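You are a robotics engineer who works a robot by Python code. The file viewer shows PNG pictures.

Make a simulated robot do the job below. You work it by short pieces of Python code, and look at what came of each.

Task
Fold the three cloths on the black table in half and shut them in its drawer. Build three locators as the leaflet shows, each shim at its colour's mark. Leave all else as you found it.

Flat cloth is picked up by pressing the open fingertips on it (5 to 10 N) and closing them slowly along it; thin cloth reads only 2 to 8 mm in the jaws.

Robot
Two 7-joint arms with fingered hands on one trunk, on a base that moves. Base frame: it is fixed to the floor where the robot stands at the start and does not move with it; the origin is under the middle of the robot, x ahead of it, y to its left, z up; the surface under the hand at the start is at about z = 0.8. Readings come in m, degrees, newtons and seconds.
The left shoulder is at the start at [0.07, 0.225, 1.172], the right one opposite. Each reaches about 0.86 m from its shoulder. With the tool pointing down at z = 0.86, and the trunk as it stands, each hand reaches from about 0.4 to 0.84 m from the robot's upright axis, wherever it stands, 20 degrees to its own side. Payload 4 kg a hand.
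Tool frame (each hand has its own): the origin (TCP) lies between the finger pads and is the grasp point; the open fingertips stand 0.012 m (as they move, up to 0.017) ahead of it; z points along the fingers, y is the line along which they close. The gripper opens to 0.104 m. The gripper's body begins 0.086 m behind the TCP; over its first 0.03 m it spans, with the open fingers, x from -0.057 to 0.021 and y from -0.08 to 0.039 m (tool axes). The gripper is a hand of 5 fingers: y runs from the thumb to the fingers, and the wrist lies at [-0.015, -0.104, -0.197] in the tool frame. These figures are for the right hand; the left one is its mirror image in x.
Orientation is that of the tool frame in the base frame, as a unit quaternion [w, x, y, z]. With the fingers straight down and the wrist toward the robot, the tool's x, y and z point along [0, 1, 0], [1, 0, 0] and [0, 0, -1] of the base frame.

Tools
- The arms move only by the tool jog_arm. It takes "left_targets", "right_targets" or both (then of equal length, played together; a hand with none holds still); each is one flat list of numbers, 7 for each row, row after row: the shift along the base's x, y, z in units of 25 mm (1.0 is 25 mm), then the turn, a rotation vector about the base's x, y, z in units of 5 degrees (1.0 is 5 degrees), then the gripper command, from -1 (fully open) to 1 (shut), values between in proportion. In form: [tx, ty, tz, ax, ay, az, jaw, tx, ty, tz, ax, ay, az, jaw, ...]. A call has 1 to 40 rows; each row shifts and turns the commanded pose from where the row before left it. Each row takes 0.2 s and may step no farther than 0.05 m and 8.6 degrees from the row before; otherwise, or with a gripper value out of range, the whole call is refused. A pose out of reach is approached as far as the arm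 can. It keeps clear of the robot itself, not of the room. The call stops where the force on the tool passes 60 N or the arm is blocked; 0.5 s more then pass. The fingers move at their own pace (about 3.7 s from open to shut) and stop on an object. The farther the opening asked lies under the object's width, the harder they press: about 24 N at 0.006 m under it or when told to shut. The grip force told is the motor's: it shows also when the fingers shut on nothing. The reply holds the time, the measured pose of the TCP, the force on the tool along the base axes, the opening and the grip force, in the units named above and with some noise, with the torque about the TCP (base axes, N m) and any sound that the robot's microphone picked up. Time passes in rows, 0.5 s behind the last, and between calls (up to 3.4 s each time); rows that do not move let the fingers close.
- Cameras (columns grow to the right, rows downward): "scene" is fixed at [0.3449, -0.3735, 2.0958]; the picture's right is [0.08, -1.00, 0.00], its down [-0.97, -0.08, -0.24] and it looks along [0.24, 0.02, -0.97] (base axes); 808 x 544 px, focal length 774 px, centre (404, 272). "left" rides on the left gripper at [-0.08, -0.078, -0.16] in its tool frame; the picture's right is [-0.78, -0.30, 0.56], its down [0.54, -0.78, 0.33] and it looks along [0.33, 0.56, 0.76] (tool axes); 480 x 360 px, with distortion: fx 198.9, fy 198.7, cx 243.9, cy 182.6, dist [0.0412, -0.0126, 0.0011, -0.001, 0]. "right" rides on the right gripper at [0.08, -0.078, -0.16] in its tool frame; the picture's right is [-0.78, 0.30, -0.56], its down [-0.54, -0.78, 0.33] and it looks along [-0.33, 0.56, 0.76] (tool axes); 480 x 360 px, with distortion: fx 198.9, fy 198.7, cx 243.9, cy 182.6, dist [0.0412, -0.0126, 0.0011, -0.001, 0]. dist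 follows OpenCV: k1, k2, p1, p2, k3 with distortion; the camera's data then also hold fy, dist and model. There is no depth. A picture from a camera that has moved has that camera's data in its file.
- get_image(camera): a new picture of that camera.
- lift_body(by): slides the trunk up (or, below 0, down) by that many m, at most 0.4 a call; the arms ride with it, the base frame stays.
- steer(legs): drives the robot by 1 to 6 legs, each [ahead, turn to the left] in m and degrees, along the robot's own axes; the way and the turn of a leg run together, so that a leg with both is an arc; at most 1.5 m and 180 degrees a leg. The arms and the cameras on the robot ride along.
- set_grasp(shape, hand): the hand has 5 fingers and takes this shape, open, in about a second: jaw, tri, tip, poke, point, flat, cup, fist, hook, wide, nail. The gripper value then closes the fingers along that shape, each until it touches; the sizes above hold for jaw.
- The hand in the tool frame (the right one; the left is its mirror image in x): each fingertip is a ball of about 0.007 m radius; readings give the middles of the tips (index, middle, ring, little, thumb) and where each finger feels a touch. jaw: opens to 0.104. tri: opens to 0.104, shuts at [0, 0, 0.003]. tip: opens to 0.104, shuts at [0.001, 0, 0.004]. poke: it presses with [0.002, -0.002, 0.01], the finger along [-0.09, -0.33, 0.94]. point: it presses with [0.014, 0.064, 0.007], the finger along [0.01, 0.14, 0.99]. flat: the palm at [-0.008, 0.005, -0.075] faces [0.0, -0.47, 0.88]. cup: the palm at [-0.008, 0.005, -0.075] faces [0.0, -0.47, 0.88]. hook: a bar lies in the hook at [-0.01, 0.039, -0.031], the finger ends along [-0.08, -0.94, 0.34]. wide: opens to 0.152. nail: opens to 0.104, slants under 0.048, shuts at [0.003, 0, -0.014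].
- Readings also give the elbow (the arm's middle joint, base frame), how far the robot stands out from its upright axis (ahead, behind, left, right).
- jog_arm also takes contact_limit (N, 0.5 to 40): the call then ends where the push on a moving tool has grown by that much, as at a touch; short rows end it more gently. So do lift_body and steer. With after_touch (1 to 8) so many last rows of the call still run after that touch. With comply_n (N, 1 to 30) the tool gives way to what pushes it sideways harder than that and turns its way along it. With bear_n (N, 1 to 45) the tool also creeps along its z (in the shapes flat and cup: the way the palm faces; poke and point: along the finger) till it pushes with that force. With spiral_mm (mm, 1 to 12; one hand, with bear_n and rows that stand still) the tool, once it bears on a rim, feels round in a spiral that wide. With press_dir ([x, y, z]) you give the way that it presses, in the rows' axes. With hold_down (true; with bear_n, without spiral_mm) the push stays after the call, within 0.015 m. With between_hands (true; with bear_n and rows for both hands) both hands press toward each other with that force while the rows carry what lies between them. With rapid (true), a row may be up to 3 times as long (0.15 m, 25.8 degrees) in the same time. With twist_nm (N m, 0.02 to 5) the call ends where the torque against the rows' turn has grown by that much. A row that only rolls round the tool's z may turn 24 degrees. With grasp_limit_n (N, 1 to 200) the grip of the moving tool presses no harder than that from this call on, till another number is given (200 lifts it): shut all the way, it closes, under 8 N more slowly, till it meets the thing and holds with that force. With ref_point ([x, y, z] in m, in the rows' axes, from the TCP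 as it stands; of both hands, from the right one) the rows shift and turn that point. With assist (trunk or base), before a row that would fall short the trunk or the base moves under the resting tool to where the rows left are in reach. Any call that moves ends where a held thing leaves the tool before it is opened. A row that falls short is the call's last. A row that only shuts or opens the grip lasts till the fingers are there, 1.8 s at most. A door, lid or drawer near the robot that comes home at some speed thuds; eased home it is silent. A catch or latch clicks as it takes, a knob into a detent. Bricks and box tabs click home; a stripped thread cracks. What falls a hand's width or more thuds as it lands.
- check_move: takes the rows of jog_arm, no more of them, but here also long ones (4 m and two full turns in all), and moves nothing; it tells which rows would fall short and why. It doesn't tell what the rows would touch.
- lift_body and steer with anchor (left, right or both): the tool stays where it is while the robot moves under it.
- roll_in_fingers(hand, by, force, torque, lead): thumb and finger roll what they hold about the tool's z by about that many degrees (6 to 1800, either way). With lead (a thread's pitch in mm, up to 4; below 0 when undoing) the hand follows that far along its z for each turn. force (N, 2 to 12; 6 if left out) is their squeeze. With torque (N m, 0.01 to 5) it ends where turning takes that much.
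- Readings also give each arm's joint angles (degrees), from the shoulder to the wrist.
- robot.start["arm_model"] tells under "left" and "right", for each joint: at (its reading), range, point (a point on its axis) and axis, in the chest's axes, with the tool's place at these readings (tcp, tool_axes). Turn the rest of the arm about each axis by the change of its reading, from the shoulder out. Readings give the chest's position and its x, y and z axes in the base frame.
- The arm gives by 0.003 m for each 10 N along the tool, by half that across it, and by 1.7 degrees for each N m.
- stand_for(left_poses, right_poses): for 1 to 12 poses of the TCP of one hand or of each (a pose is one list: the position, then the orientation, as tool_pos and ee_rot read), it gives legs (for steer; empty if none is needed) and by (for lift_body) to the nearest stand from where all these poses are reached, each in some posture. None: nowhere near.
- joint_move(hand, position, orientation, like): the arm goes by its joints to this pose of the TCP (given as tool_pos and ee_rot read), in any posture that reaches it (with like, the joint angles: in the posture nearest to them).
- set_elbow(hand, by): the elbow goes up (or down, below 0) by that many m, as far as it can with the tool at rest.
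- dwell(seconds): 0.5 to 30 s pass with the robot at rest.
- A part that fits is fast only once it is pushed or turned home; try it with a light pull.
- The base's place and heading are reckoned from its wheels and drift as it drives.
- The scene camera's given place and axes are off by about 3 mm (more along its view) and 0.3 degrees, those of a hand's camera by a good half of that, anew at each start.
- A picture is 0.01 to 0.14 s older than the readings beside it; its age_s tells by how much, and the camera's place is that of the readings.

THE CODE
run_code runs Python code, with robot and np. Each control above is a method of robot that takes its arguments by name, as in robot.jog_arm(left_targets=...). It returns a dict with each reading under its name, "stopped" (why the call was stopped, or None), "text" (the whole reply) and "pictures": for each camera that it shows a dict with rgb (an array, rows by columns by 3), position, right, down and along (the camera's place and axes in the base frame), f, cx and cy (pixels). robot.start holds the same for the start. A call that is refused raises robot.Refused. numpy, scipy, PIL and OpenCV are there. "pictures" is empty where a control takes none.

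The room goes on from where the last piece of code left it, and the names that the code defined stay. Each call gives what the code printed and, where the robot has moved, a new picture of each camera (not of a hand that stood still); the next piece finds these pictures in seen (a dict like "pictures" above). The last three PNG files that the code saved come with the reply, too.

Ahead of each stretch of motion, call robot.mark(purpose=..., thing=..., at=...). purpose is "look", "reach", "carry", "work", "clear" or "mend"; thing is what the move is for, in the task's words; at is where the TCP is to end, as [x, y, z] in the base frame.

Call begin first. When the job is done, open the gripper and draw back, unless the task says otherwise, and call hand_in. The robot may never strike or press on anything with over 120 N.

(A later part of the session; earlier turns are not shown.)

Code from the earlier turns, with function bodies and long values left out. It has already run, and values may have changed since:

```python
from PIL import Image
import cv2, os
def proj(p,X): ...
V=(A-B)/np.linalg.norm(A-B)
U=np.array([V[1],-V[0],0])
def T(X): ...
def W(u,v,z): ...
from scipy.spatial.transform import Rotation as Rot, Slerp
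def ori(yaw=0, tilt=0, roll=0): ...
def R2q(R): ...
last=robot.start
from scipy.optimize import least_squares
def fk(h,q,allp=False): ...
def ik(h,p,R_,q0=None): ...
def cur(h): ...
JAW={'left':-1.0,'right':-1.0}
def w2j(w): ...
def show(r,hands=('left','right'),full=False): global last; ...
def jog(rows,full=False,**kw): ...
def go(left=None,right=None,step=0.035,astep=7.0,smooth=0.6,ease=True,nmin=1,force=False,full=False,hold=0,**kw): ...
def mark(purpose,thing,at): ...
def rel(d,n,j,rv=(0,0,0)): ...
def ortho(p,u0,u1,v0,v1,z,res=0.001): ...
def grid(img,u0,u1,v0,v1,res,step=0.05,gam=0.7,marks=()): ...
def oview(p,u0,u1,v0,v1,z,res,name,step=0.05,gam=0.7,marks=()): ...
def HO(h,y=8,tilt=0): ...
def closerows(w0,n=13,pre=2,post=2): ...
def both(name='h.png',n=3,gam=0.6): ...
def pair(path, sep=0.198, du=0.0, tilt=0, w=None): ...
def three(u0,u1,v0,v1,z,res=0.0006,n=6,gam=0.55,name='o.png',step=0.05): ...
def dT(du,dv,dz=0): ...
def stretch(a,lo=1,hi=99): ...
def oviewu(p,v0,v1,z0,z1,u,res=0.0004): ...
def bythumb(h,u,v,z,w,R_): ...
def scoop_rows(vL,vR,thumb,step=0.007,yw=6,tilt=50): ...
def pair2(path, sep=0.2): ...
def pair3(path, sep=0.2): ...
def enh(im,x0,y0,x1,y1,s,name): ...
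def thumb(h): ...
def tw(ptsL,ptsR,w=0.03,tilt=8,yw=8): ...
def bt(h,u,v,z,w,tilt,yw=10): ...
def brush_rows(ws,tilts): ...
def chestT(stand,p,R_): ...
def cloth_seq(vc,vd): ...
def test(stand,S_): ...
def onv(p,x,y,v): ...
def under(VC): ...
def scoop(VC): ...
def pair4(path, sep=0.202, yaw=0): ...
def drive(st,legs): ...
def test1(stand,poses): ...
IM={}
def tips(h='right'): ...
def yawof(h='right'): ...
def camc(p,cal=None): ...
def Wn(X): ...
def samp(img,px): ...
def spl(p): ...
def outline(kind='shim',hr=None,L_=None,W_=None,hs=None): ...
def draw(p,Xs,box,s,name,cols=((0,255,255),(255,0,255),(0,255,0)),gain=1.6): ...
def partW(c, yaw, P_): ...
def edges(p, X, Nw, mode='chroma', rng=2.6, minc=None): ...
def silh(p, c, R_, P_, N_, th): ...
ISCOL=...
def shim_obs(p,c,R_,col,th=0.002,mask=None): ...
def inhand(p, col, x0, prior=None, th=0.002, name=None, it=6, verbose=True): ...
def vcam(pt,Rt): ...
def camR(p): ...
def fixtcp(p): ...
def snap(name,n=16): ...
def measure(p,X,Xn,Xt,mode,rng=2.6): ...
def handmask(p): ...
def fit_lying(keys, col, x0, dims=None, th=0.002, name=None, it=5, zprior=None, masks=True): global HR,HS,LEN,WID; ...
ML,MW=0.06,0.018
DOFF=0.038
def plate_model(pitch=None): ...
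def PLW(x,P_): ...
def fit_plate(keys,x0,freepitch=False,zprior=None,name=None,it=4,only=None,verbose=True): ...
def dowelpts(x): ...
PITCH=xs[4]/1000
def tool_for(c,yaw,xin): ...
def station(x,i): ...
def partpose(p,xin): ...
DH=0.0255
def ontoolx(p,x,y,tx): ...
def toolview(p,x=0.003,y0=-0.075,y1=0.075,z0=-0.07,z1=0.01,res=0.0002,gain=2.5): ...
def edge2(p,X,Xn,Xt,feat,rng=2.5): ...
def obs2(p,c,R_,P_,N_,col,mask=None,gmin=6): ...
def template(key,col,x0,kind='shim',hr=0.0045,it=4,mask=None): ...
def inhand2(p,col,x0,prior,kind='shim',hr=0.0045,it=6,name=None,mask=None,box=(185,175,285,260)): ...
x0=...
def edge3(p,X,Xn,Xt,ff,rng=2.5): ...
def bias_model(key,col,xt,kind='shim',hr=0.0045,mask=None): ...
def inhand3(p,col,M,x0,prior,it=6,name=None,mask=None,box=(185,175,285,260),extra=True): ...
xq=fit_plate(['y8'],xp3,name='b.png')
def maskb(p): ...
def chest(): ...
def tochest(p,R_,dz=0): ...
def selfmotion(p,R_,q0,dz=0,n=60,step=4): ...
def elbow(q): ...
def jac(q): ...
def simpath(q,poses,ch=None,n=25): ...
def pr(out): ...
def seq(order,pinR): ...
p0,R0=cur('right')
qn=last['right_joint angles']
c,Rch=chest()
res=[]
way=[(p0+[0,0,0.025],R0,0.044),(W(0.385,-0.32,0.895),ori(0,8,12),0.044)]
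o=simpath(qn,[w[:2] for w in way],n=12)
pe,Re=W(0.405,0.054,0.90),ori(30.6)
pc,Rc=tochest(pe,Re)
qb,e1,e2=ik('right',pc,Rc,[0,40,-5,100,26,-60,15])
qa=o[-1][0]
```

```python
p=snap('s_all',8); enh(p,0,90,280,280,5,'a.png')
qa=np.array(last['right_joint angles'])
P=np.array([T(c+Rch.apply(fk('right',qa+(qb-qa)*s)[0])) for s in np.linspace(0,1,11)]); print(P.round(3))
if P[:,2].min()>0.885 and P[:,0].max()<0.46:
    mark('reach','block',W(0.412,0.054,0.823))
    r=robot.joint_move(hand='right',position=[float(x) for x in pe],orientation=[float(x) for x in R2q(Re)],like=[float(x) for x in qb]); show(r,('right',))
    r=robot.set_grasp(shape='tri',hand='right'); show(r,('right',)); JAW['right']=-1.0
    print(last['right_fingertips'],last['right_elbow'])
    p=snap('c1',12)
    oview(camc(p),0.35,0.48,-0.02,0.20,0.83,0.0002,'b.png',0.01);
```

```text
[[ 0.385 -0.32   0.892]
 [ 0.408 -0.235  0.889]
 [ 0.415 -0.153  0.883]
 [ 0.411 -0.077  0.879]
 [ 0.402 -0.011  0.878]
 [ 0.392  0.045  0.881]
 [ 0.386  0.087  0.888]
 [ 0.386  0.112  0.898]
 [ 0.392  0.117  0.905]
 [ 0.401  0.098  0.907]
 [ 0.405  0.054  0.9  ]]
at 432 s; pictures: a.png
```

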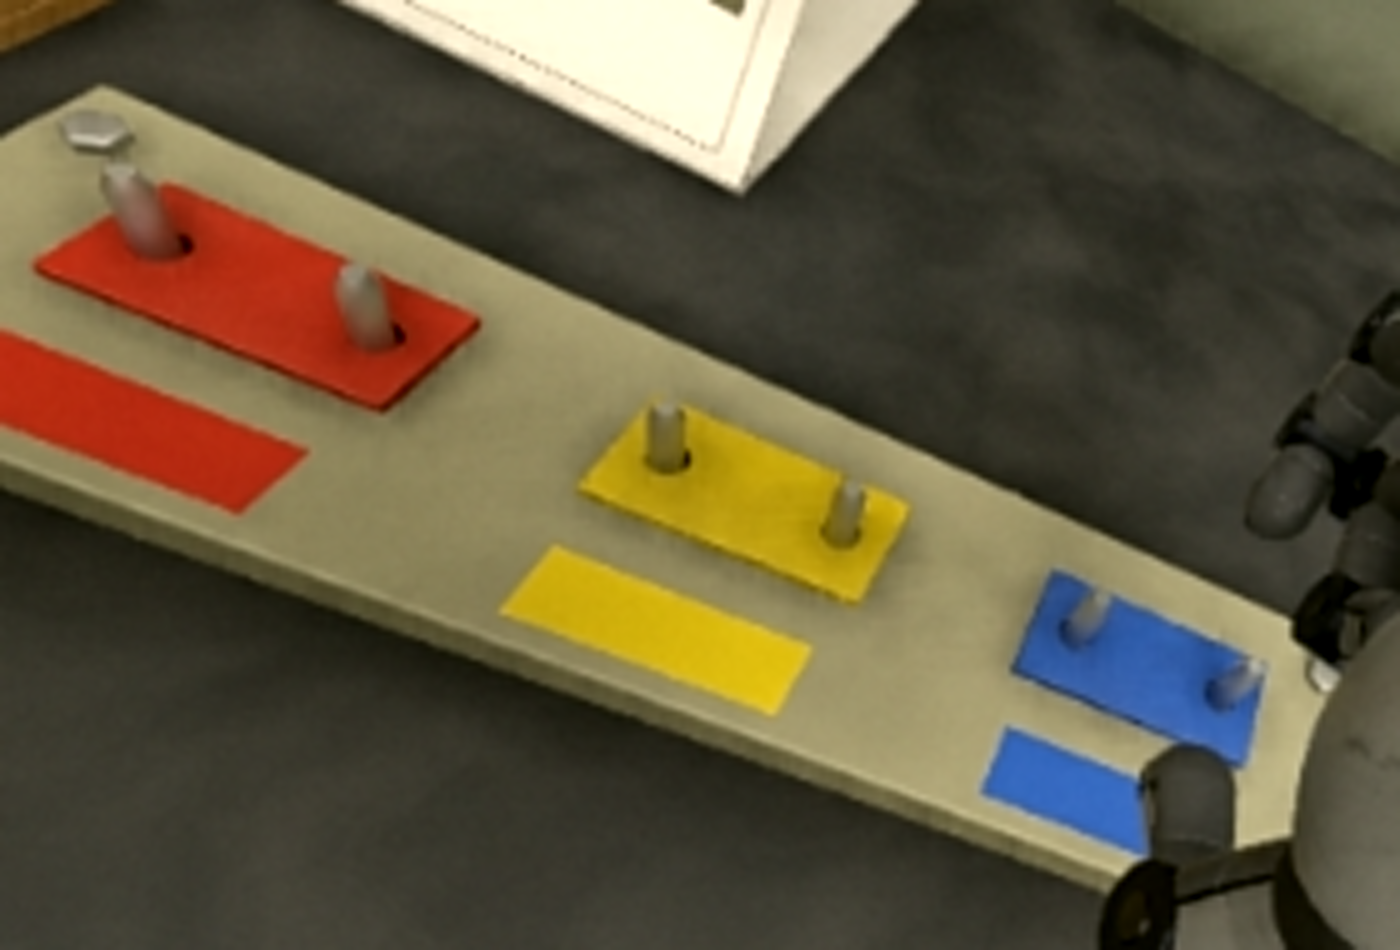

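```python
mark('reach','block',W(0.412,0.054,0.823))
r=robot.joint_move(hand='right',position=[float(x) for x in pe],orientation=[float(x) for x in R2q(Re)],like=[float(x) for x in qb]); show(r,('right',))
r=robot.set_grasp(shape='tri',hand='right'); show(r,('right',)); JAW['right']=-1.0
print(last['right_fingertips'],last['right_elbow'])
p=snap('c1',12)
oview(camc(p),0.35,0.48,-0.02,0.20,0.83,0.0002,'b.png',0.01);
Image.fromarray(np.clip(p['rgb']*1.5,0,255).astype(np.uint8)).resize((1440,1080),Image.BICUBIC).save('a.png')
```

```text
t 436.0 stopped: None
  right T [0.4053 0.0536 0.9002] F [-0.2, 0.2, 0.3] M [0.02, 0.18, 0.07] w 0.0437 grip 0.0 q [2.7, 39.2, -4.9, 105.8, 29.2, -66.6, 18.2]
t 436.9 stopped: None
  right T [0.405  0.054  0.9001] F [-1.0, 0.9, 0.5] M [-0.08, 0.09, -0.04] w 0.0948 grip 0.0 q [2.7, 39.2, -5.0, 105.8, 29.2, -66.6, 18.3]
[[0.0076, 0.0582, 0.002], [-0.0087, 0.0536, 0.0041], [-0.0252, -0.0074, -0.0554], [-0.0365, -0.0085, -0.0623], [0.0012, -0.0578, 0.002]] [0.423, -0.466, 1.05]
at 437 s; pictures: scene, right, b.png, a.png
```

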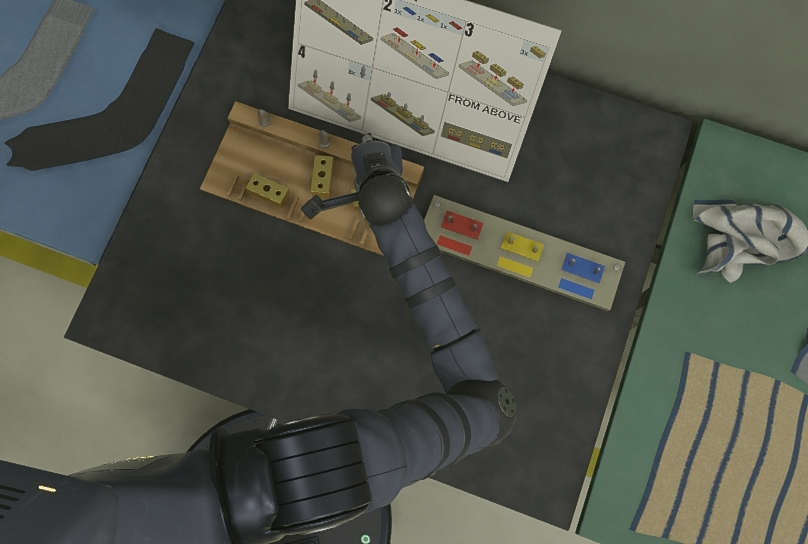

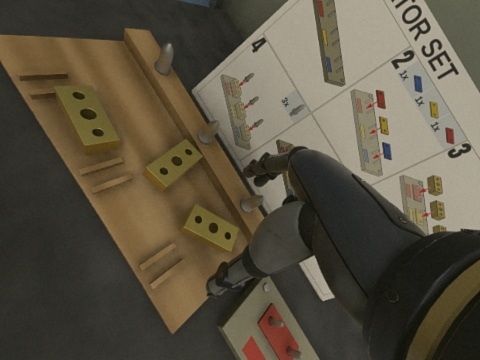

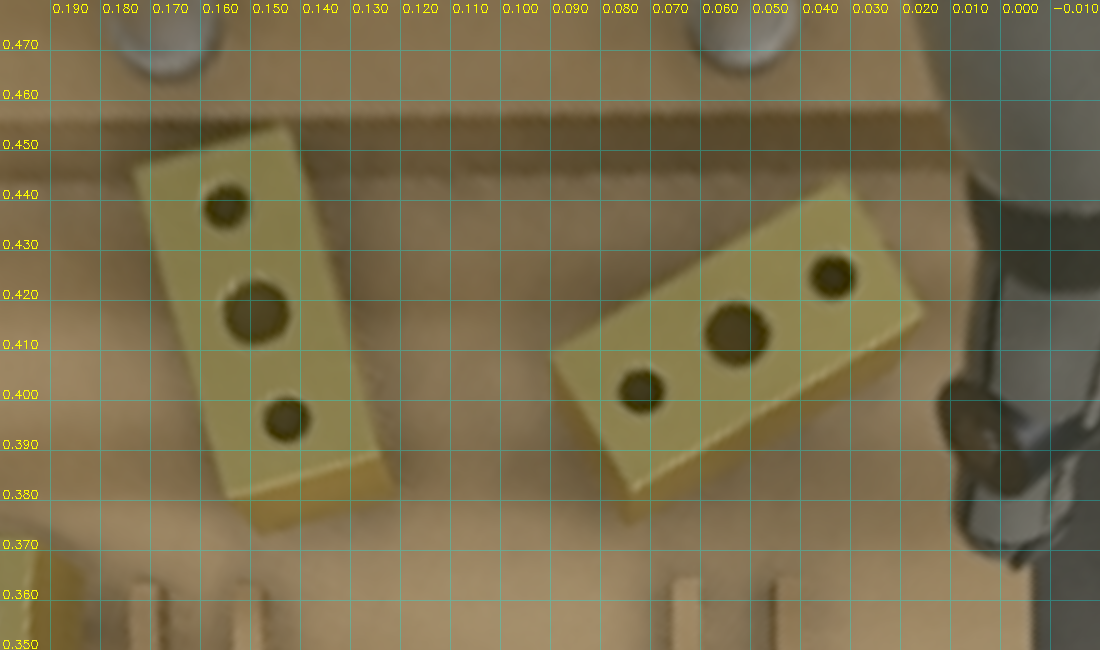

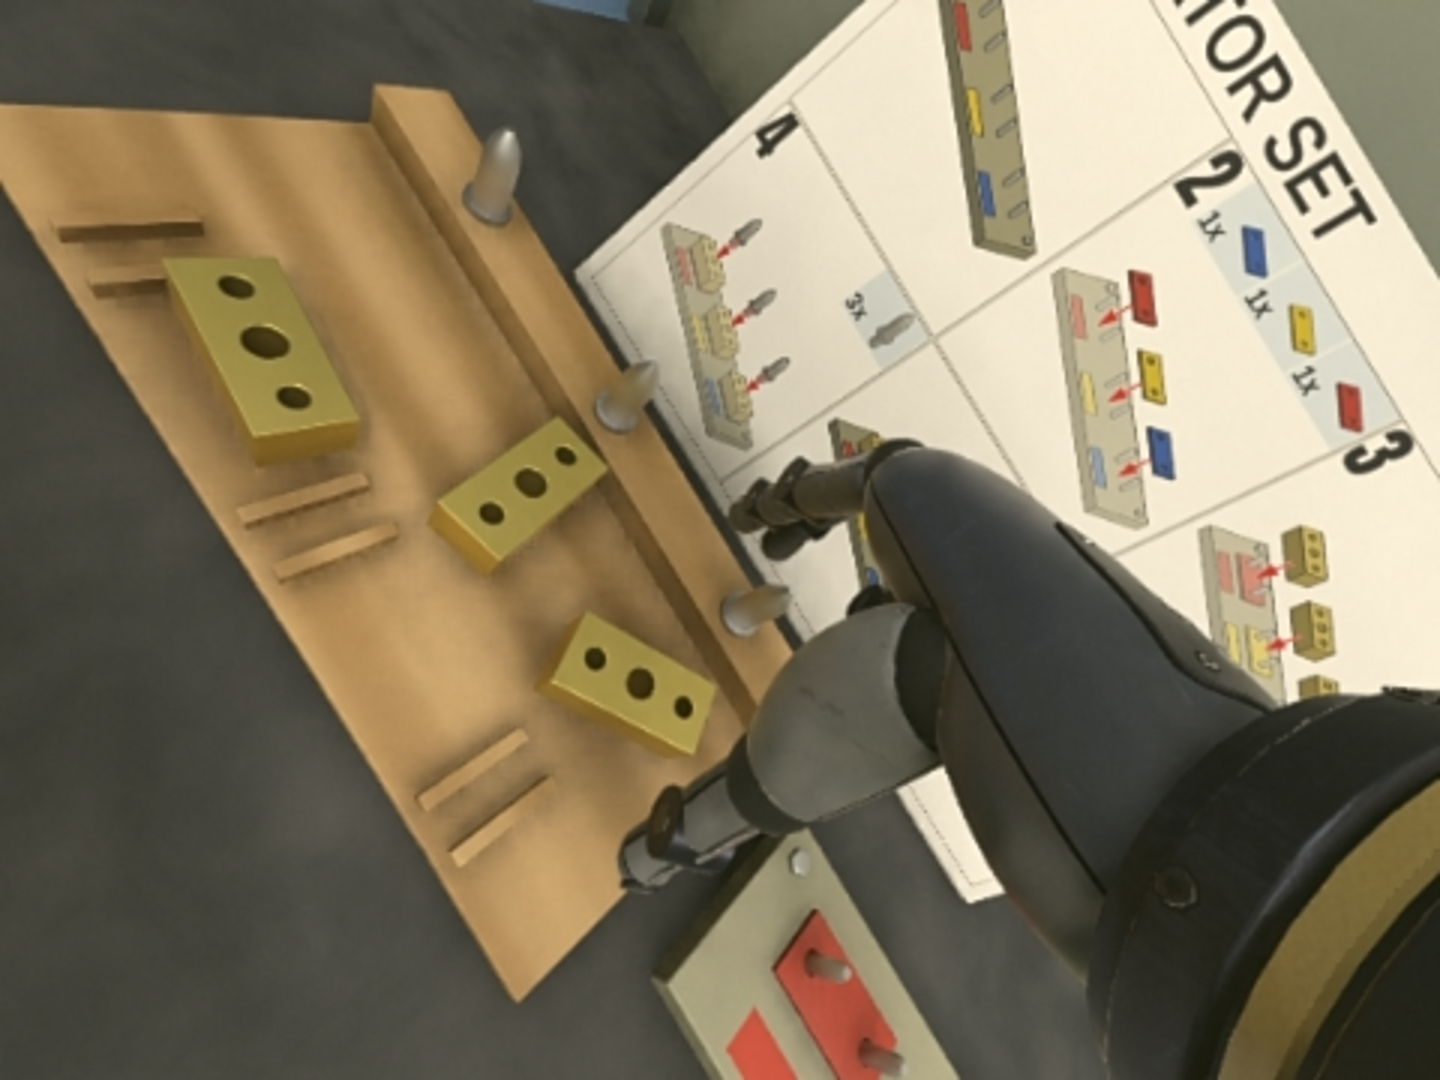

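```python
ANG=np.linspace(0,2*np.pi,24,endpoint=False)
def holes(hs,r1,r0):
    P_=[];N=[];lab=[]
    for cx,rr,l in ((hs/2,r1,'h+'),(-hs/2,r1,'h-'),(0,r0,'h0')):
        for a in ANG: P_.append([cx+rr*np.cos(a),rr*np.sin(a),0]); N.append([-np.cos(a),-np.sin(a),0]); lab.append(l)
    return np.array(P_),np.array(N),np.array(lab)
ISCOL['block']=lambda c:(c[:,1]>0.84*c[:,0])&(c[:,2]<0.66*c[:,1])&(c[:,1]>45)
BD=[0.044,0.0046,0.0065]
def hobs(p,c,R_,dims,mask=None,rng=2.5):
    P_,N_,lab=holes(*dims); Tn=np.cross([0,0,1],N_); f=lambda A:c+R_.apply(A)
    m,n,g,ins,out=edge2(p,f(P_),f(P_+N_*0.001),f(P_+Tn*0.001),np.array([0,1,0.]),rng)
    ok=(g>8)&ISCOL['block'](ins)&(out[:,1]<0.75*ins[:,1])
    if mask is not None: ok&=~mask(proj(camc(p),f(P_)))
    return ok,m,n,lab
def fit_block(keys,x0,free=False,zprior=None,it=5,name=None,masks={}):
    x=np.r_[np.array(x0[:3])*1000,x0[3],np.array(BD)*1000]
    for i in range(it):
        obs=[(IM[k],)+hobs(IM[k],W(*x[:3]/1000),ori(x[3]),x[4:]/1000,masks.get(k)) for k in keys]
        def res(y):
            P_=holes(*y[4:]/1000)[0]
            e=[((proj(camc(p),W(*y[:3]/1000)+ori(y[3]).apply(P_[ok]))-m[ok])*n[ok]).sum(1)/0.2 for p,ok,m,n,lab in obs]
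            e.append((y[4:]-np.array(BD)*1000)/np.array([1 if free else 0.01,0.5,0.5]))
            if zprior: e.append([(y[2]-zprior[0]*1000)/(zprior[1]*1000)])
            return np.concatenate(e)
        s_=least_squares(res,x,loss='soft_l1'); x=s_.x
    sd=np.sqrt(np.diag(np.linalg.inv(s_.jac.T@s_.jac)))
    print('block',np.round(x,2),'+-',np.round(sd,2),'n',[int(o[1].sum()) for o in obs],'rms',round(float(np.sqrt(np.mean(s_.fun**2))*0.2),2))
    if name:
        p,ok=obs[-1][:2]; cc=W(*x[:3]/1000); P_=holes(*x[4:]/1000)[0]; q=proj(p,cc)[0].astype(int); b=(max(q[0]-50,0),min(max(q[1]-42,0),275))
        draw(p,[cc+ori(x[3]).apply(np.r_[P_,outline()[0][:72]]),cc+ori(x[3]).apply(P_[ok])],(b[0],b[1],b[0]+100,b[1]+85),10,name)
    return x
xB=fit_block(['b1','b2','b3','b4'],(0.4172,0.149,0.832,105.9),free=True)
xB=fit_block(['b1','b2','b3','b4','c1'],(0.4172,0.149,0.832,105.9),free=True)
xA=fit_block(['y_pre','y2','y6','b1','b3','c1'],(0.361,0.228,0.831,-5),free=True)
xC=fit_block(['c1'],(0.413,0.053,0.832,31),name='a.png')
for k in ('b1','b3','c1'): fit_block([k],(0.4172,0.149,0.832,105.9))
```

```text
block [415.57 148.98 832.85 105.99  43.67   4.5    6.38] +- [0.24 0.07 0.24 0.07 0.09 0.02 0.03] n [72, 72, 72, 72] rms 0.13
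block [416.81 148.57 831.56 105.99  44.06   4.54   6.46] +- [0.07 0.03 0.08 0.07 0.06 0.02 0.03] n [72, 72, 72, 72, 72] rms 0.17
block [358.11 227.67 832.33  -4.    44.02   4.69   6.58] +- [0.02 0.02 0.03 0.06 0.05 0.02 0.02] n [72, 68, 72, 72, 72, 72] rms 0.4
block [411.71  53.03 832.95  30.92  44.     4.47   6.35] +- [0.3  0.09 0.61 0.15 0.01 0.04 0.06] n [72] rms 0.08
block [416.67 148.62 831.5  105.99  44.     4.52   6.47] +- [0.4  0.13 0.47 0.15 0.01 0.04 0.06] n [72] rms 0.12
block [416.83 148.63 831.73 105.87  44.     4.56   6.43] +- [0.38 0.12 0.35 0.14 0.01 0.04 0.06] n [72] rms 0.13
block [416.57 148.28 831.67 105.89  44.     4.54   6.51] +- [0.33 0.19 0.67 0.15 0.01 0.04 0.06] n [72] rms 0.1
at 437 s; pictures: a.png
```

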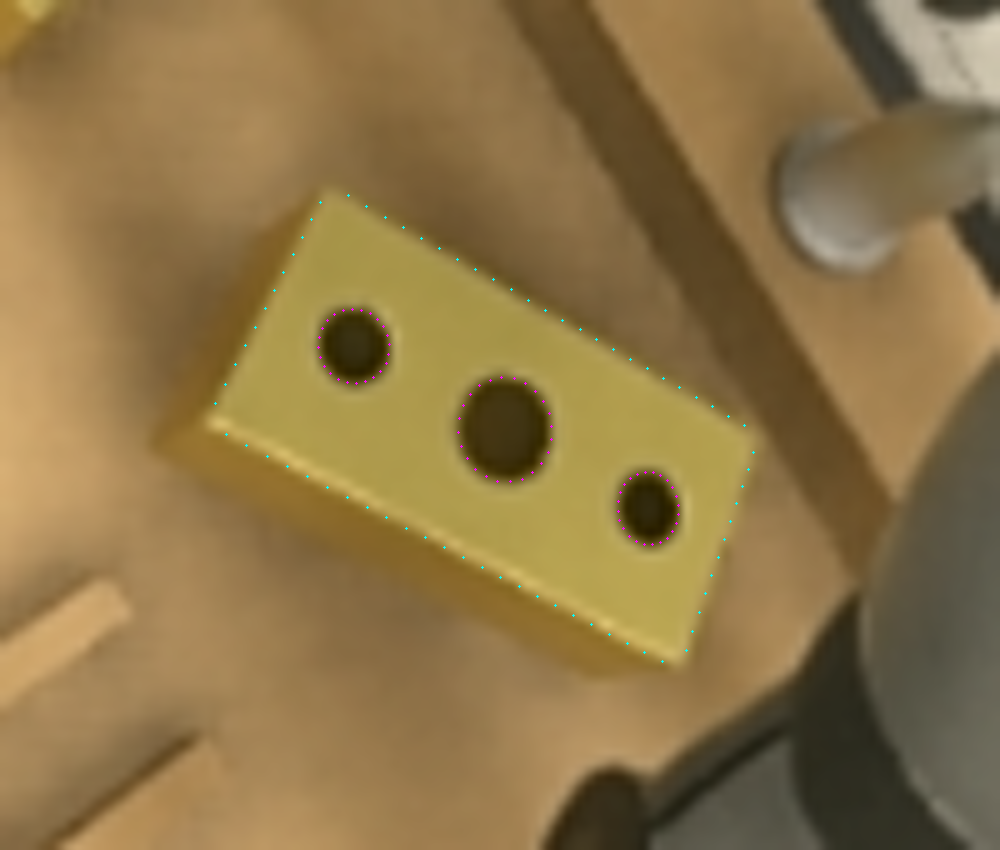

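```python
xC=fit_block(['c1'],(0.413,0.053,0.832,31),zprior=(0.8318,0.0002))
pC=W(xC[0]/1000,xC[1]/1000,0); RC=ori(xC[3])
r=go(right=[(pC+dT(-0.004,0,0.885),RC,0.07),(pC+[0,0,0.85],RC,0.046)],step=0.008,smooth=0.5,hold=2)
print(last['right_fingertips'])
p=snap('c2',8)
enh(p,150,130,330,310,6,'a.png')
xC2=fit_block(['c2'],(0.413,0.053,0.832,31))
```

```text
block [412.21  52.9  831.92  30.91  44.     4.48   6.38] +- [0.13 0.06 0.24 0.15 0.01 0.04 0.06] n [72] rms 0.09
t 439.3 stopped: None
  right T [0.4126 0.0534 0.8498] F [-0.7, 0.2, 1.9] M [-0.12, 0.0, 0.09] w 0.046 grip 0.1 q [2.1, 36.4, -7.0, 98.0, 26.8, -58.3, 15.9]
  | left_mean force: [-2.21, -1.06, 0.33]
  | right_mean force: [-0.48, 0.39, 1.68]
  | right joints allow a turn about the tool's z of: [200.0, -180.0]
[[0.0084, 0.0303, 0.0033], [-0.0089, 0.03, 0.0037], [-0.0252, -0.0074, -0.0554], [-0.0362, -0.0075, -0.0625], [0.0001, -0.0312, 0.0034]]
block [412.    53.28 832.7   30.98  44.     4.6    6.45] +- [0.25 0.08 0.43 0.13 0.01 0.04 0.06] n [72] rms 0.13
at 439 s; pictures: scene, right, a.png
```

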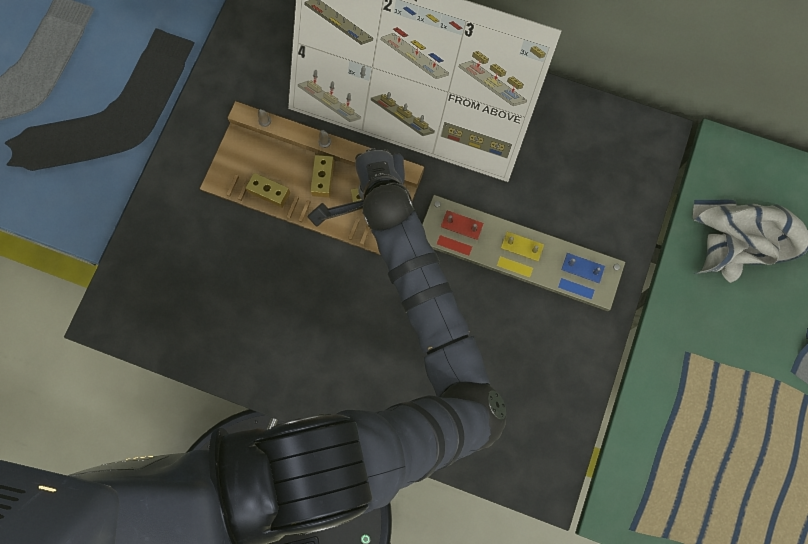

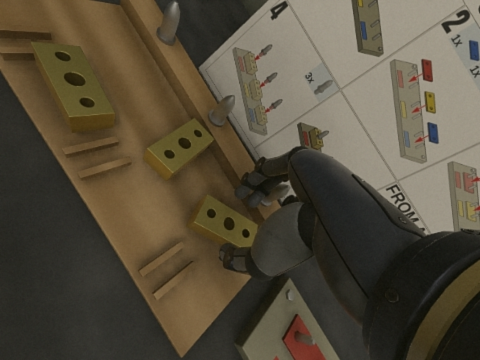

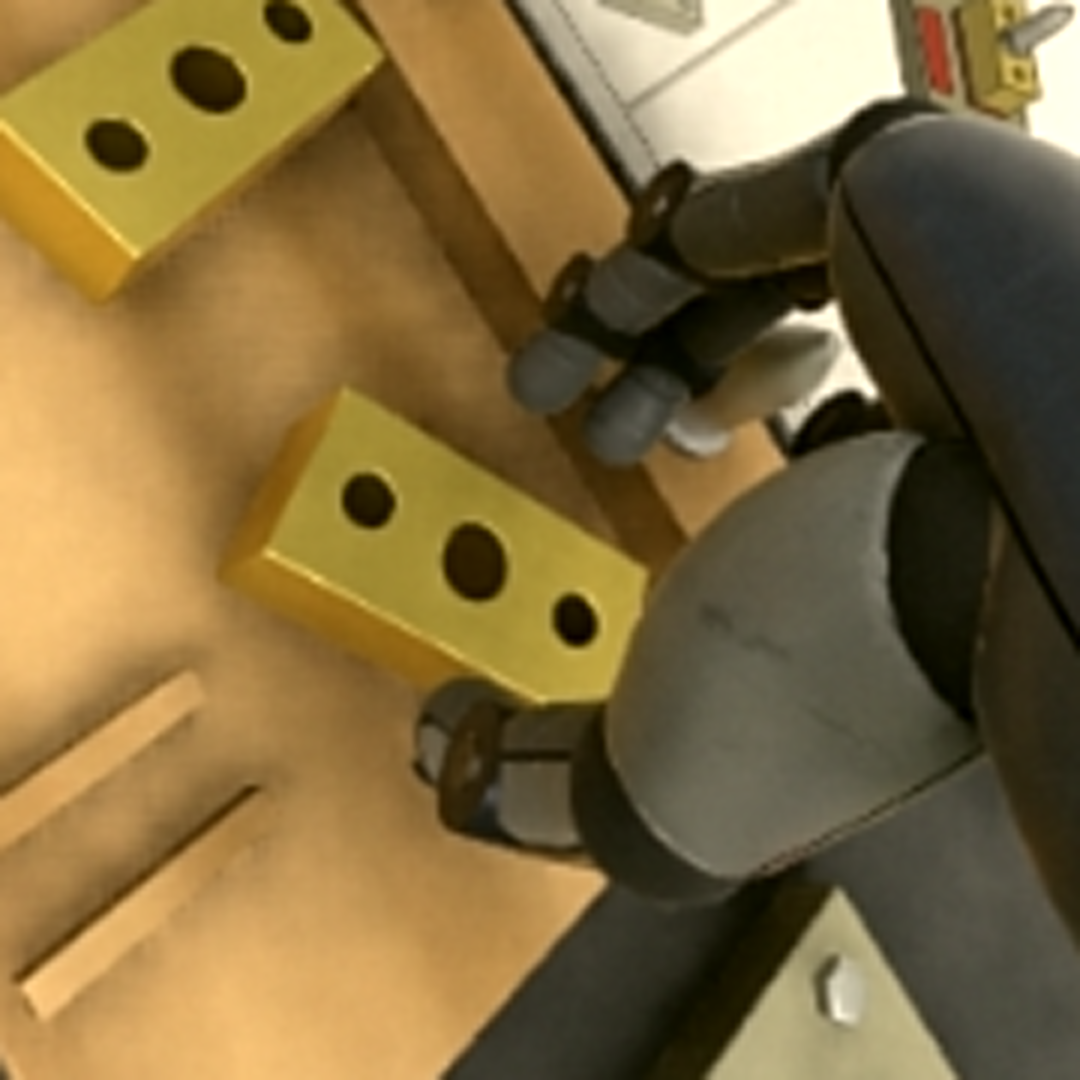

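```python
r=go(right=[(pC+dT(-0.0006,-0.0002,0.8255),RC,0.046)],step=0.008,contact_limit=6)
print(last['right_fingertips'])
p=snap('c3',8)
enh(p,150,130,330,310,6,'a.png')
```

```text
t 440.9 stopped: None
  right T [0.4114 0.053  0.8268] F [-2.8, 0.5, 1.7] M [-0.08, -0.12, 0.08] w 0.0458 grip 0.0 q [2.0, 35.2, -7.9, 94.4, 26.3, -55.0, 14.9]
  | right_touch: [-, [-0.011, 0.0471, -0.0009], -, -, -]
  | right joints allow a turn about the tool's z of: [190.0, -170.0]
[[0.0084, 0.0303, 0.0033], [-0.0089, 0.03, 0.0037], [-0.0252, -0.0074, -0.0554], [-0.0362, -0.0075, -0.0625], [0.0001, -0.0312, 0.0034]]
at 441 s; pictures: scene, right, a.png
```

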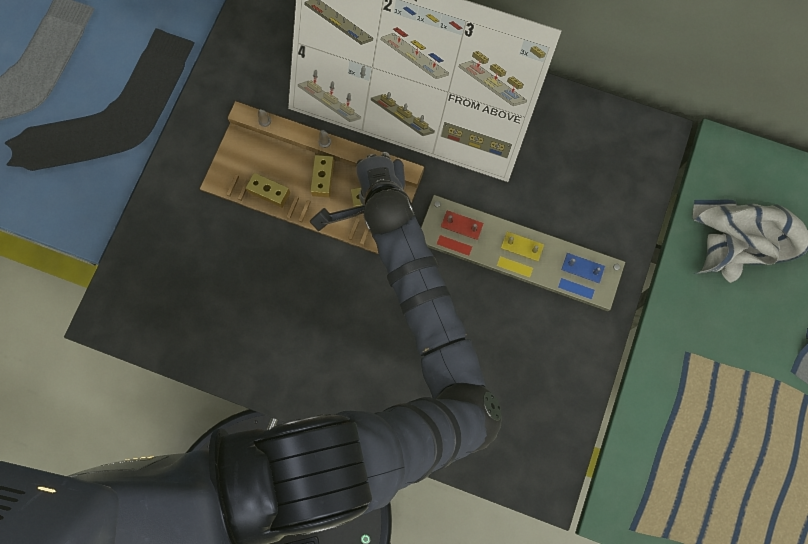

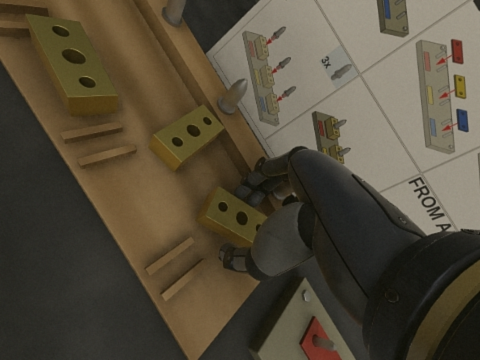

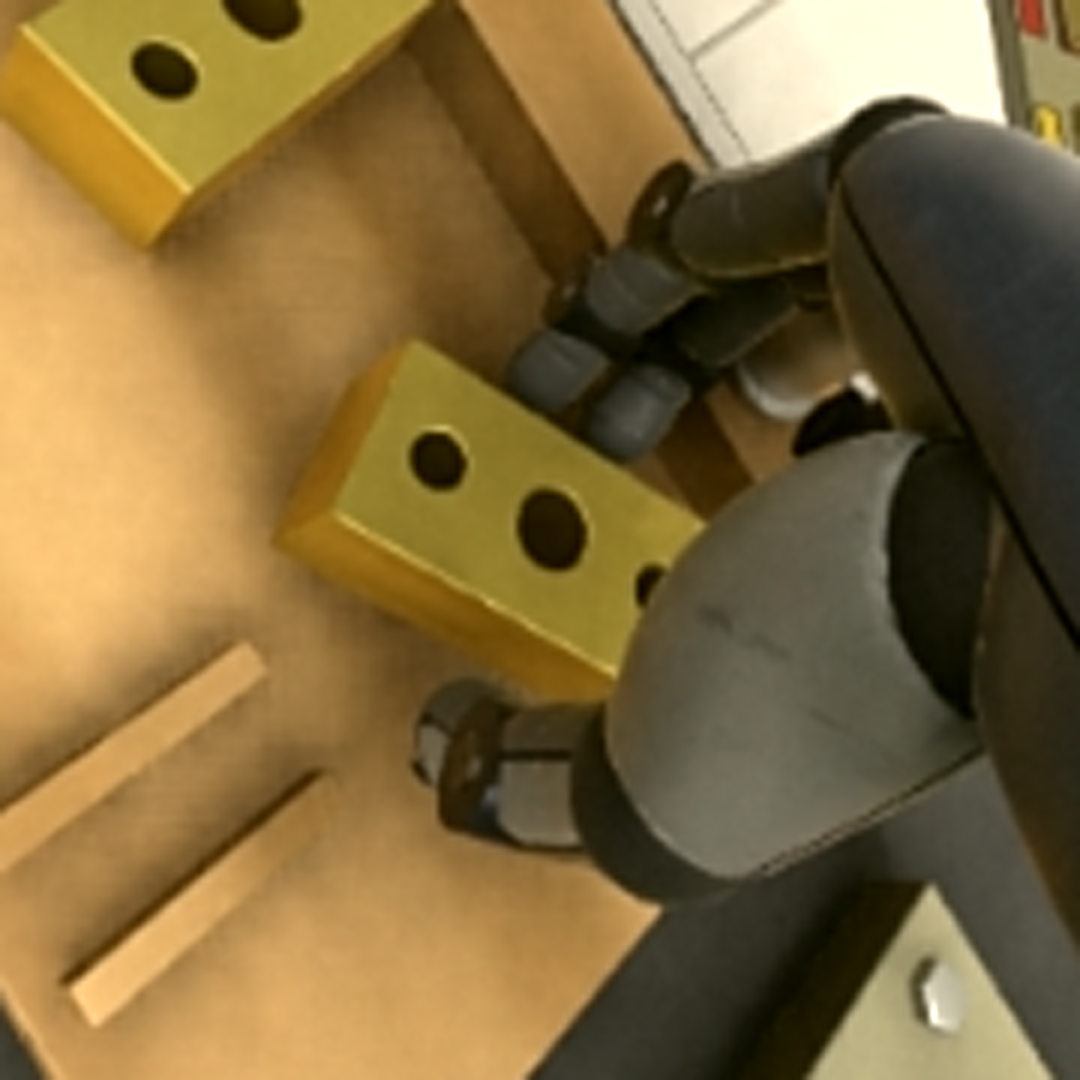

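```python
r=jog({'right':[[0]*6+[w2j(0.038)]]+rel([0,0,-0.0015],1,w2j(0.036))+[[0]*6+[1.0]]*2},grasp_limit_n=20)
print(last['right_fingertips'])
p=snap('c4',8)
if 0.024<last['right_gripper_width']<0.04:
    mark('carry','block',W(0.4205,-0.3305,0.837))
    r=jog({'right':rel(dT(-0.003,0,0.03),3,1.0)})
    print(last['right_fingertips'])
p=snap('c5',12)
enh(p,150,130,330,310,6,'a.png')
```

```text
t 442.6 stopped: None
  right T [0.4113 0.0524 0.8244] F [-0.9, 1.3, 1.1] M [-0.22, 0.08, 0.05] w 0.0288 grip 19.7 q [1.9, 35.1, -8.0, 94.1, 26.3, -54.8, 14.8]
  | left_mean force: [-2.18, -1.07, 0.55]
  | right_mean force: [-1.06, 1.24, 0.98]
  | right_touch: [[0.009, 0.017, 0.004], [-0.0094, 0.0183, 0.0021], -, -, [0.0003, -0.0141, 0.0021]]
  | right joints allow a turn about the tool's z of: [190.0, -170.0]
[[0.0086, 0.0224, 0.0038], [-0.0086, 0.0226, 0.0027], [-0.0241, -0.0071, -0.063], [-0.0353, -0.0072, -0.0686], [-0.0004, -0.0188, 0.0011]]
t 443.5 stopped: None
  right T [0.4079 0.0525 0.8534] F [-0.6, 0.9, -3.3] M [-0.25, 0.09, -0.35] w 0.0288 grip 20.0 q [1.6, 36.8, -6.7, 99.3, 27.1, -59.5, 16.4]
  | right_touch: [[0.0088, 0.0176, 0.004], [-0.0089, 0.0181, 0.0027], -, -, [0.0002, -0.0135, 0.0017]]
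  | right joints allow a turn about the tool's z of: [200.0, -180.0]
[[0.0086, 0.0224, 0.0038], [-0.0086, 0.0226, 0.0027], [-0.0253, -0.0054, -0.0651], [-0.0365, -0.0061, -0.0699], [-0.0004, -0.0188, 0.0011]]
at 444 s; pictures: scene, right, a.png
```

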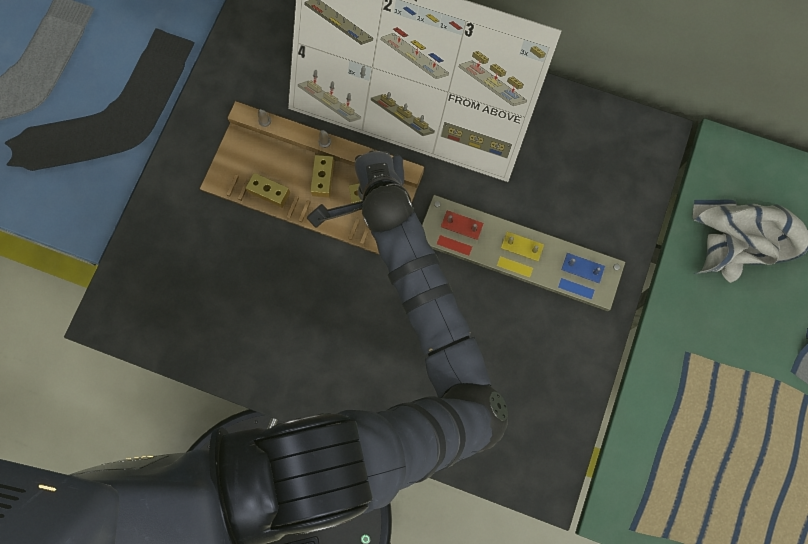

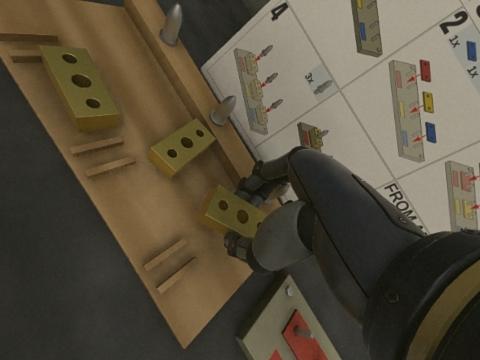

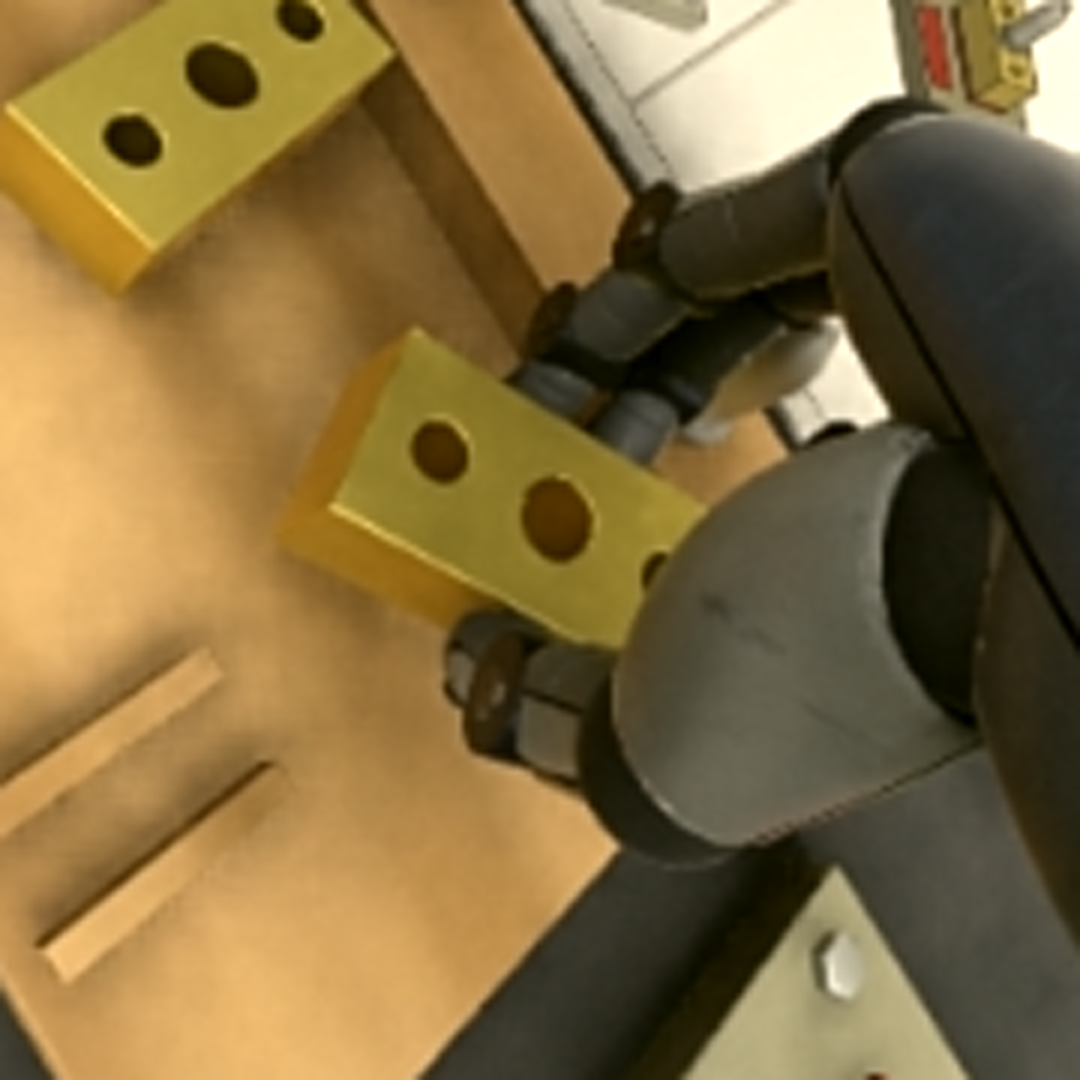

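```python
def mask_tri(p):
    img=np.zeros((360,480),np.uint8)
    for poly in ([(222,236),(228,229),(240,230),(251,236),(254,228),(262,217),(275,207),(300,195),(480,225),(480,360),(360,360),(312,265),(272,280),(220,262)],):
        cv2.fillPoly(img,[np.array(poly,np.int32)],1)
    return lambda px:img[np.clip(px[:,1].astype(int),0,359),np.clip(px[:,0].astype(int),0,479)]>0
BL_,BW_,BH_=0.068,0.032,0.022
def inhandB(p,x0,prior,it=6,name=None,mask=None,ref=None,verbose=True):
    pt,Rt=p['tcp']; x=np.array(x0,float); hm=mask or mask_tri(p); dims=(0.044,0.00455,0.00645)
    P_,N_,lab=holes(*dims)
    pose=lambda x:(pt+Rt.apply(x[:3]/1000),Rt*Rot.from_rotvec(x[3:],degrees=True))
    for i in range(it):
        ok,m,n,lab=hobs(p,*pose(x),dims,hm)
        def res(x):
            c,R_=pose(x); e=((proj(camc(p),c+R_.apply(P_[ok]))-m[ok])*n[ok]).sum(1)/0.15
            return np.r_[e,(x-np.array(prior[0]))/np.array(prior[1])]
        s_=least_squares(res,x,loss='soft_l1'); x=s_.x
    sd=np.sqrt(np.diag(np.linalg.inv(s_.jac.T@s_.jac))); e=s_.fun[:ok.sum()]*0.15
    if verbose: print('in hand',np.round(x,2),'+-',np.round(sd,2),'n',ok.sum(),'rms px',round(float(np.sqrt(np.mean(e**2))),3))
    if name:
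        c,R_=pose(x); O_=outline(L_=BL_,W_=BW_)[0][:72]
        draw(p,[c+R_.apply(np.r_[P_,O_,O_[(O_[:,0]>0.033)|(O_[:,1]<-0.015)]+[0,0,BH_]]),c+R_.apply(P_[ok])],(185,175,285,260),10,name)
    return x
def lying_in_tool(p,xb):
    pt,Rt=p['tcp']; return np.r_[Rt.inv().apply(W(*np.array(xb[:3])/1000)-pt)*1000,(Rt.inv()*ori(xb[3])).as_rotvec(degrees=True)]
xC3=fit_block(['c1','c2','c3'],(0.4122,0.053,0.832,31),masks={'c3':mask_tri(p)})
for k,nm in (('c3','a.png'),('c4','b.png'),('c5','c.png')):
    if k!='c5': x0=lying_in_tool(IM[k],xC3); print(k,'lying',x0.round(2))
    xi=inhandB(IM[k],x0,(x0,[5,5,0.5,5,5,5]),name=nm)
```

```text
block [411.92  53.18 832.64  31.01  44.     4.57   6.41] +- [0.16 0.05 0.28 0.1  0.01 0.03 0.04] n [72, 72, 48] rms 0.16
c3 lying [-0.15  0.17 -5.76 -0.03 -0.01 -0.27]
in hand [-0.    0.1  -5.84  0.53 -0.35 -0.25] +- [0.23 0.23 0.45 0.82 0.66 0.36] n 48 rms px 0.124
c4 lying [ 0.11  0.52 -8.08 -0.17 -0.04 -0.28]
in hand [ 1.14  0.4  -9.2   0.51 -0.42 -0.79] +- [0.4  0.4  0.78 0.87 0.82 0.45] n 48 rms px 0.121
in hand [ 1.66  0.21 -9.42 -1.09  0.16 -1.68] +- [0.45 0.47 0.9  0.93 0.85 0.44] n 49 rms px 0.143
at 444 s; pictures: a.png, b.png, c.png
```

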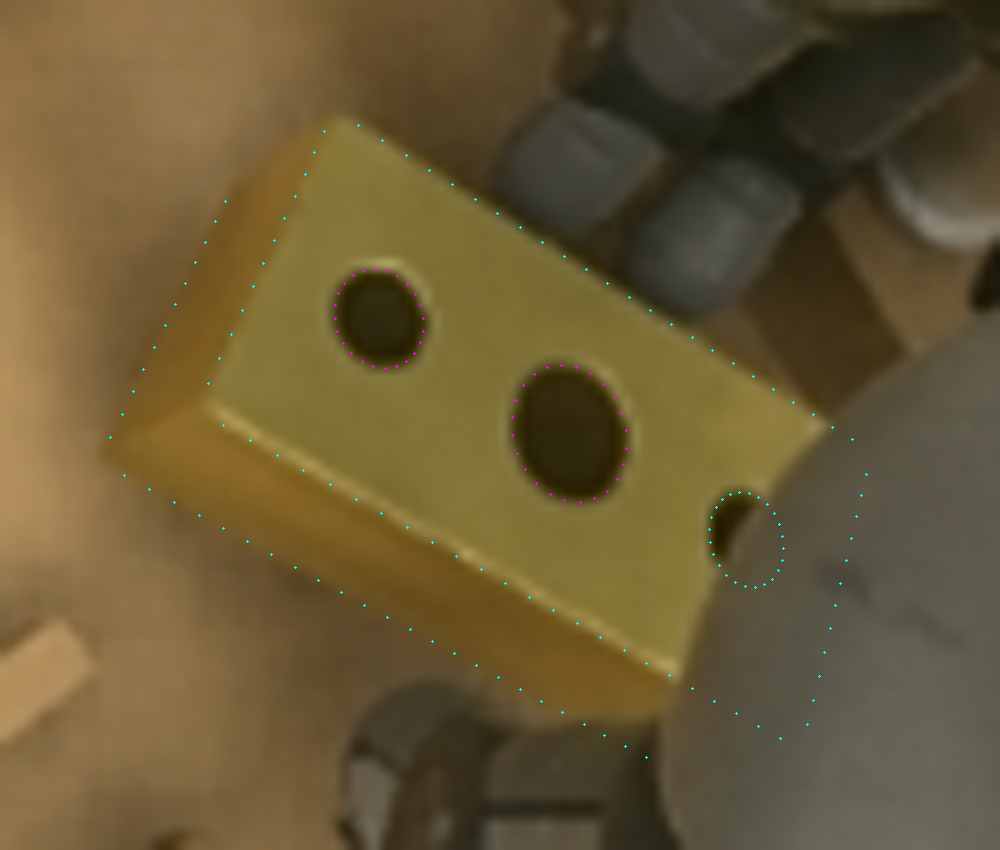

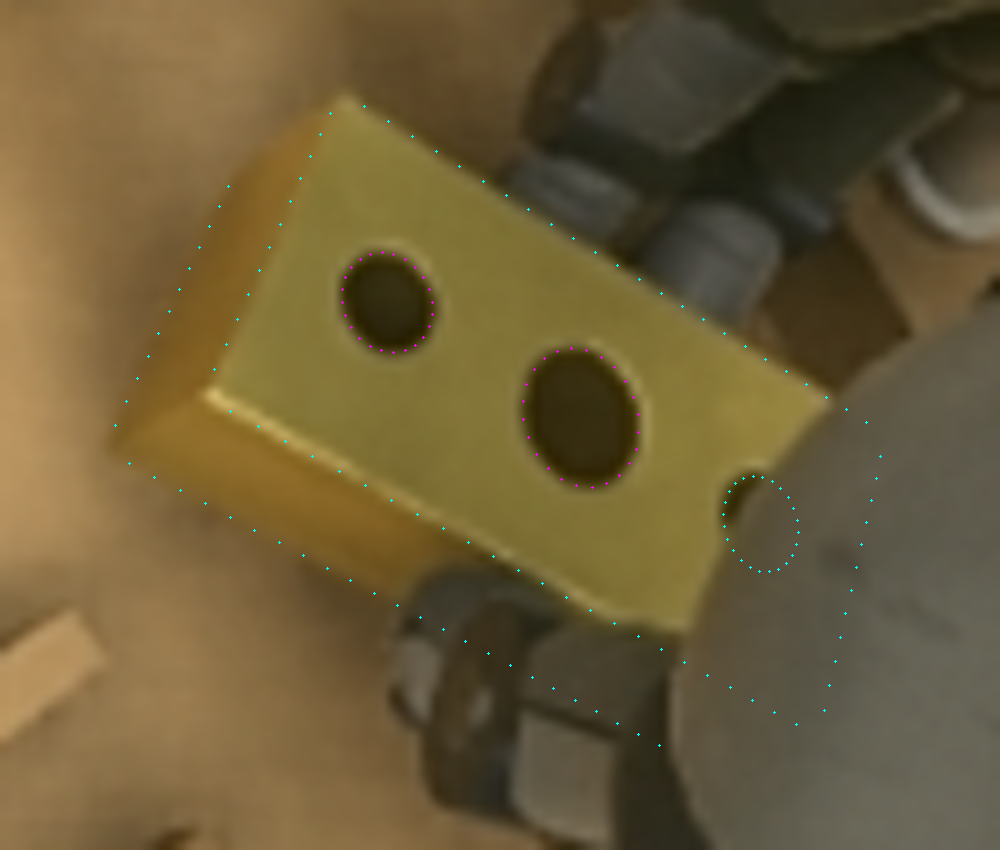

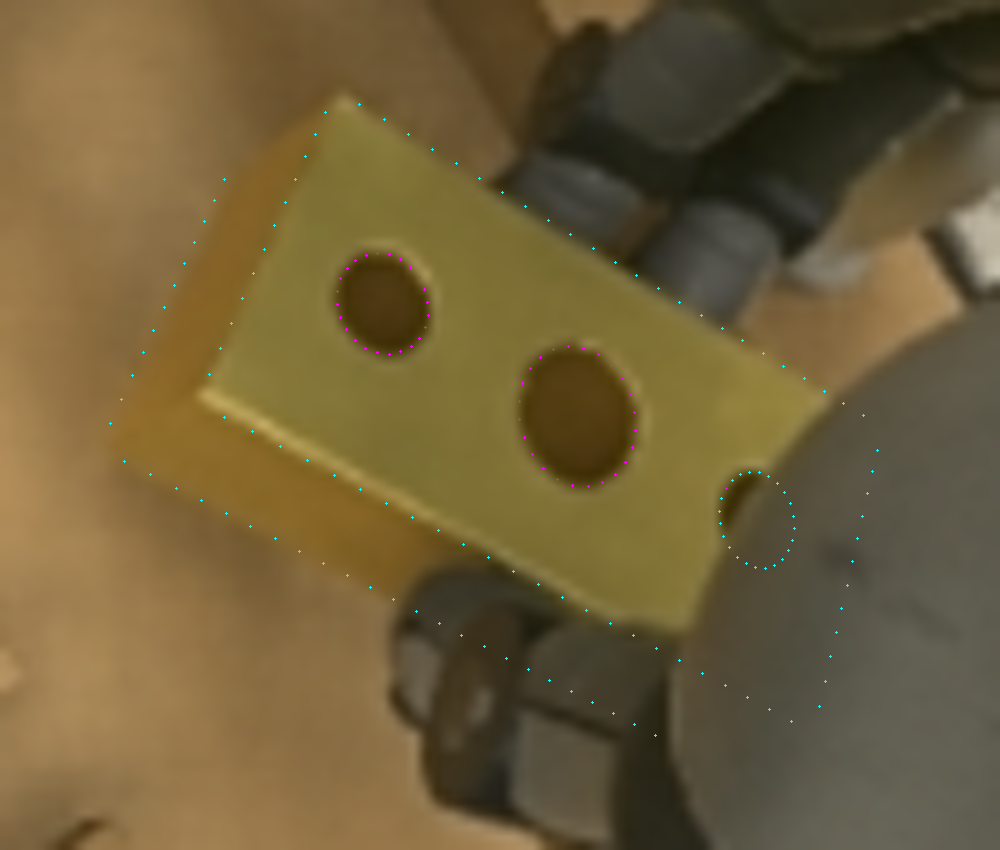

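```python
xin=inhandB(IM['c5'],[1,0.8,-8.2,0,0,-1.2],([1,0.8,-8.2,0,0,-1],[5,5,0.15,0.7,0.7,3]))
print(MW,ML,DOFF)
keys=['q1','q2','q3','q4','q5','y8','y9','y10','b5','b6','b7','b8','s_all']
xa=fit_plate(keys,xq,freepitch=True)
for ks in (['q1','q2','q3','q4','q5'],['y8','y9','y10'],['b6','b7','b8']): fit_plate(ks,xq,freepitch=True)
ims=[]
for k in ('y8','y11','b5','b9','s_all'):
    p=IM[k]; row_=[]
    for i in range(3):
        for sg in (1,-1):
            X=PLW(xq,np.array([[0,-i*PITCH+sg*0.0218,DH]])); q=proj(p,X)[0]
            x0,y0=int(q[0])-10,int(q[1])-10
            if 0<=x0<460 and 0<=y0<340:
                a=cv2.resize(np.clip(p['rgb'][y0:y0+20,x0:x0+20]*1.8,0,255).astype(np.uint8),None,fx=12,fy=12,interpolation=cv2.INTER_CUBIC)
                cv2.drawMarker(a,(int((q[0]-x0)*12),int((q[1]-y0)*12)),(0,255,255),0,8,1); cv2.putText(a,'%s %d,%d'%(k,x0,y0),(2,12),0,0.45,(255,0,255))
            else: a=np.zeros((240,240,3),np.uint8)
            row_.append(a)
    ims.append(np.hstack(row_))
Image.fromarray(np.vstack(ims)).save('a.png')
```

```text
in hand [ 1.12  0.77 -8.32 -0.92 -0.6  -1.32] +- [0.11 0.12 0.21 0.73 0.45 0.29] n 49 rms px 0.159
0.018 0.06 0.038
plate [ 418.88 -111.37  816.71    0.52  110.1 ] +- [0.02 0.03 0.06 0.01 0.03] n [112, 58, 57, 46, 85, 116, 109, 92, 86, 69, 67, 59, 102] rms 0.34
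plate [ 419.13 -111.3   816.75    0.63  110.64] +- [0.04 0.06 0.25 0.01 0.15] n [112, 58, 57, 46, 84] rms 0.16
plate [ 418.88 -111.06  816.05    0.62  110.63] +- [0.03 0.07 0.18 0.01 0.09] n [116, 109, 92] rms 0.13
plate [ 418.68 -109.84  815.1     0.61  110.85] +- [0.07 0.15 0.17 0.02 0.1 ] n [69, 67, 60] rms 0.14
at 444 s; pictures: a.png
```

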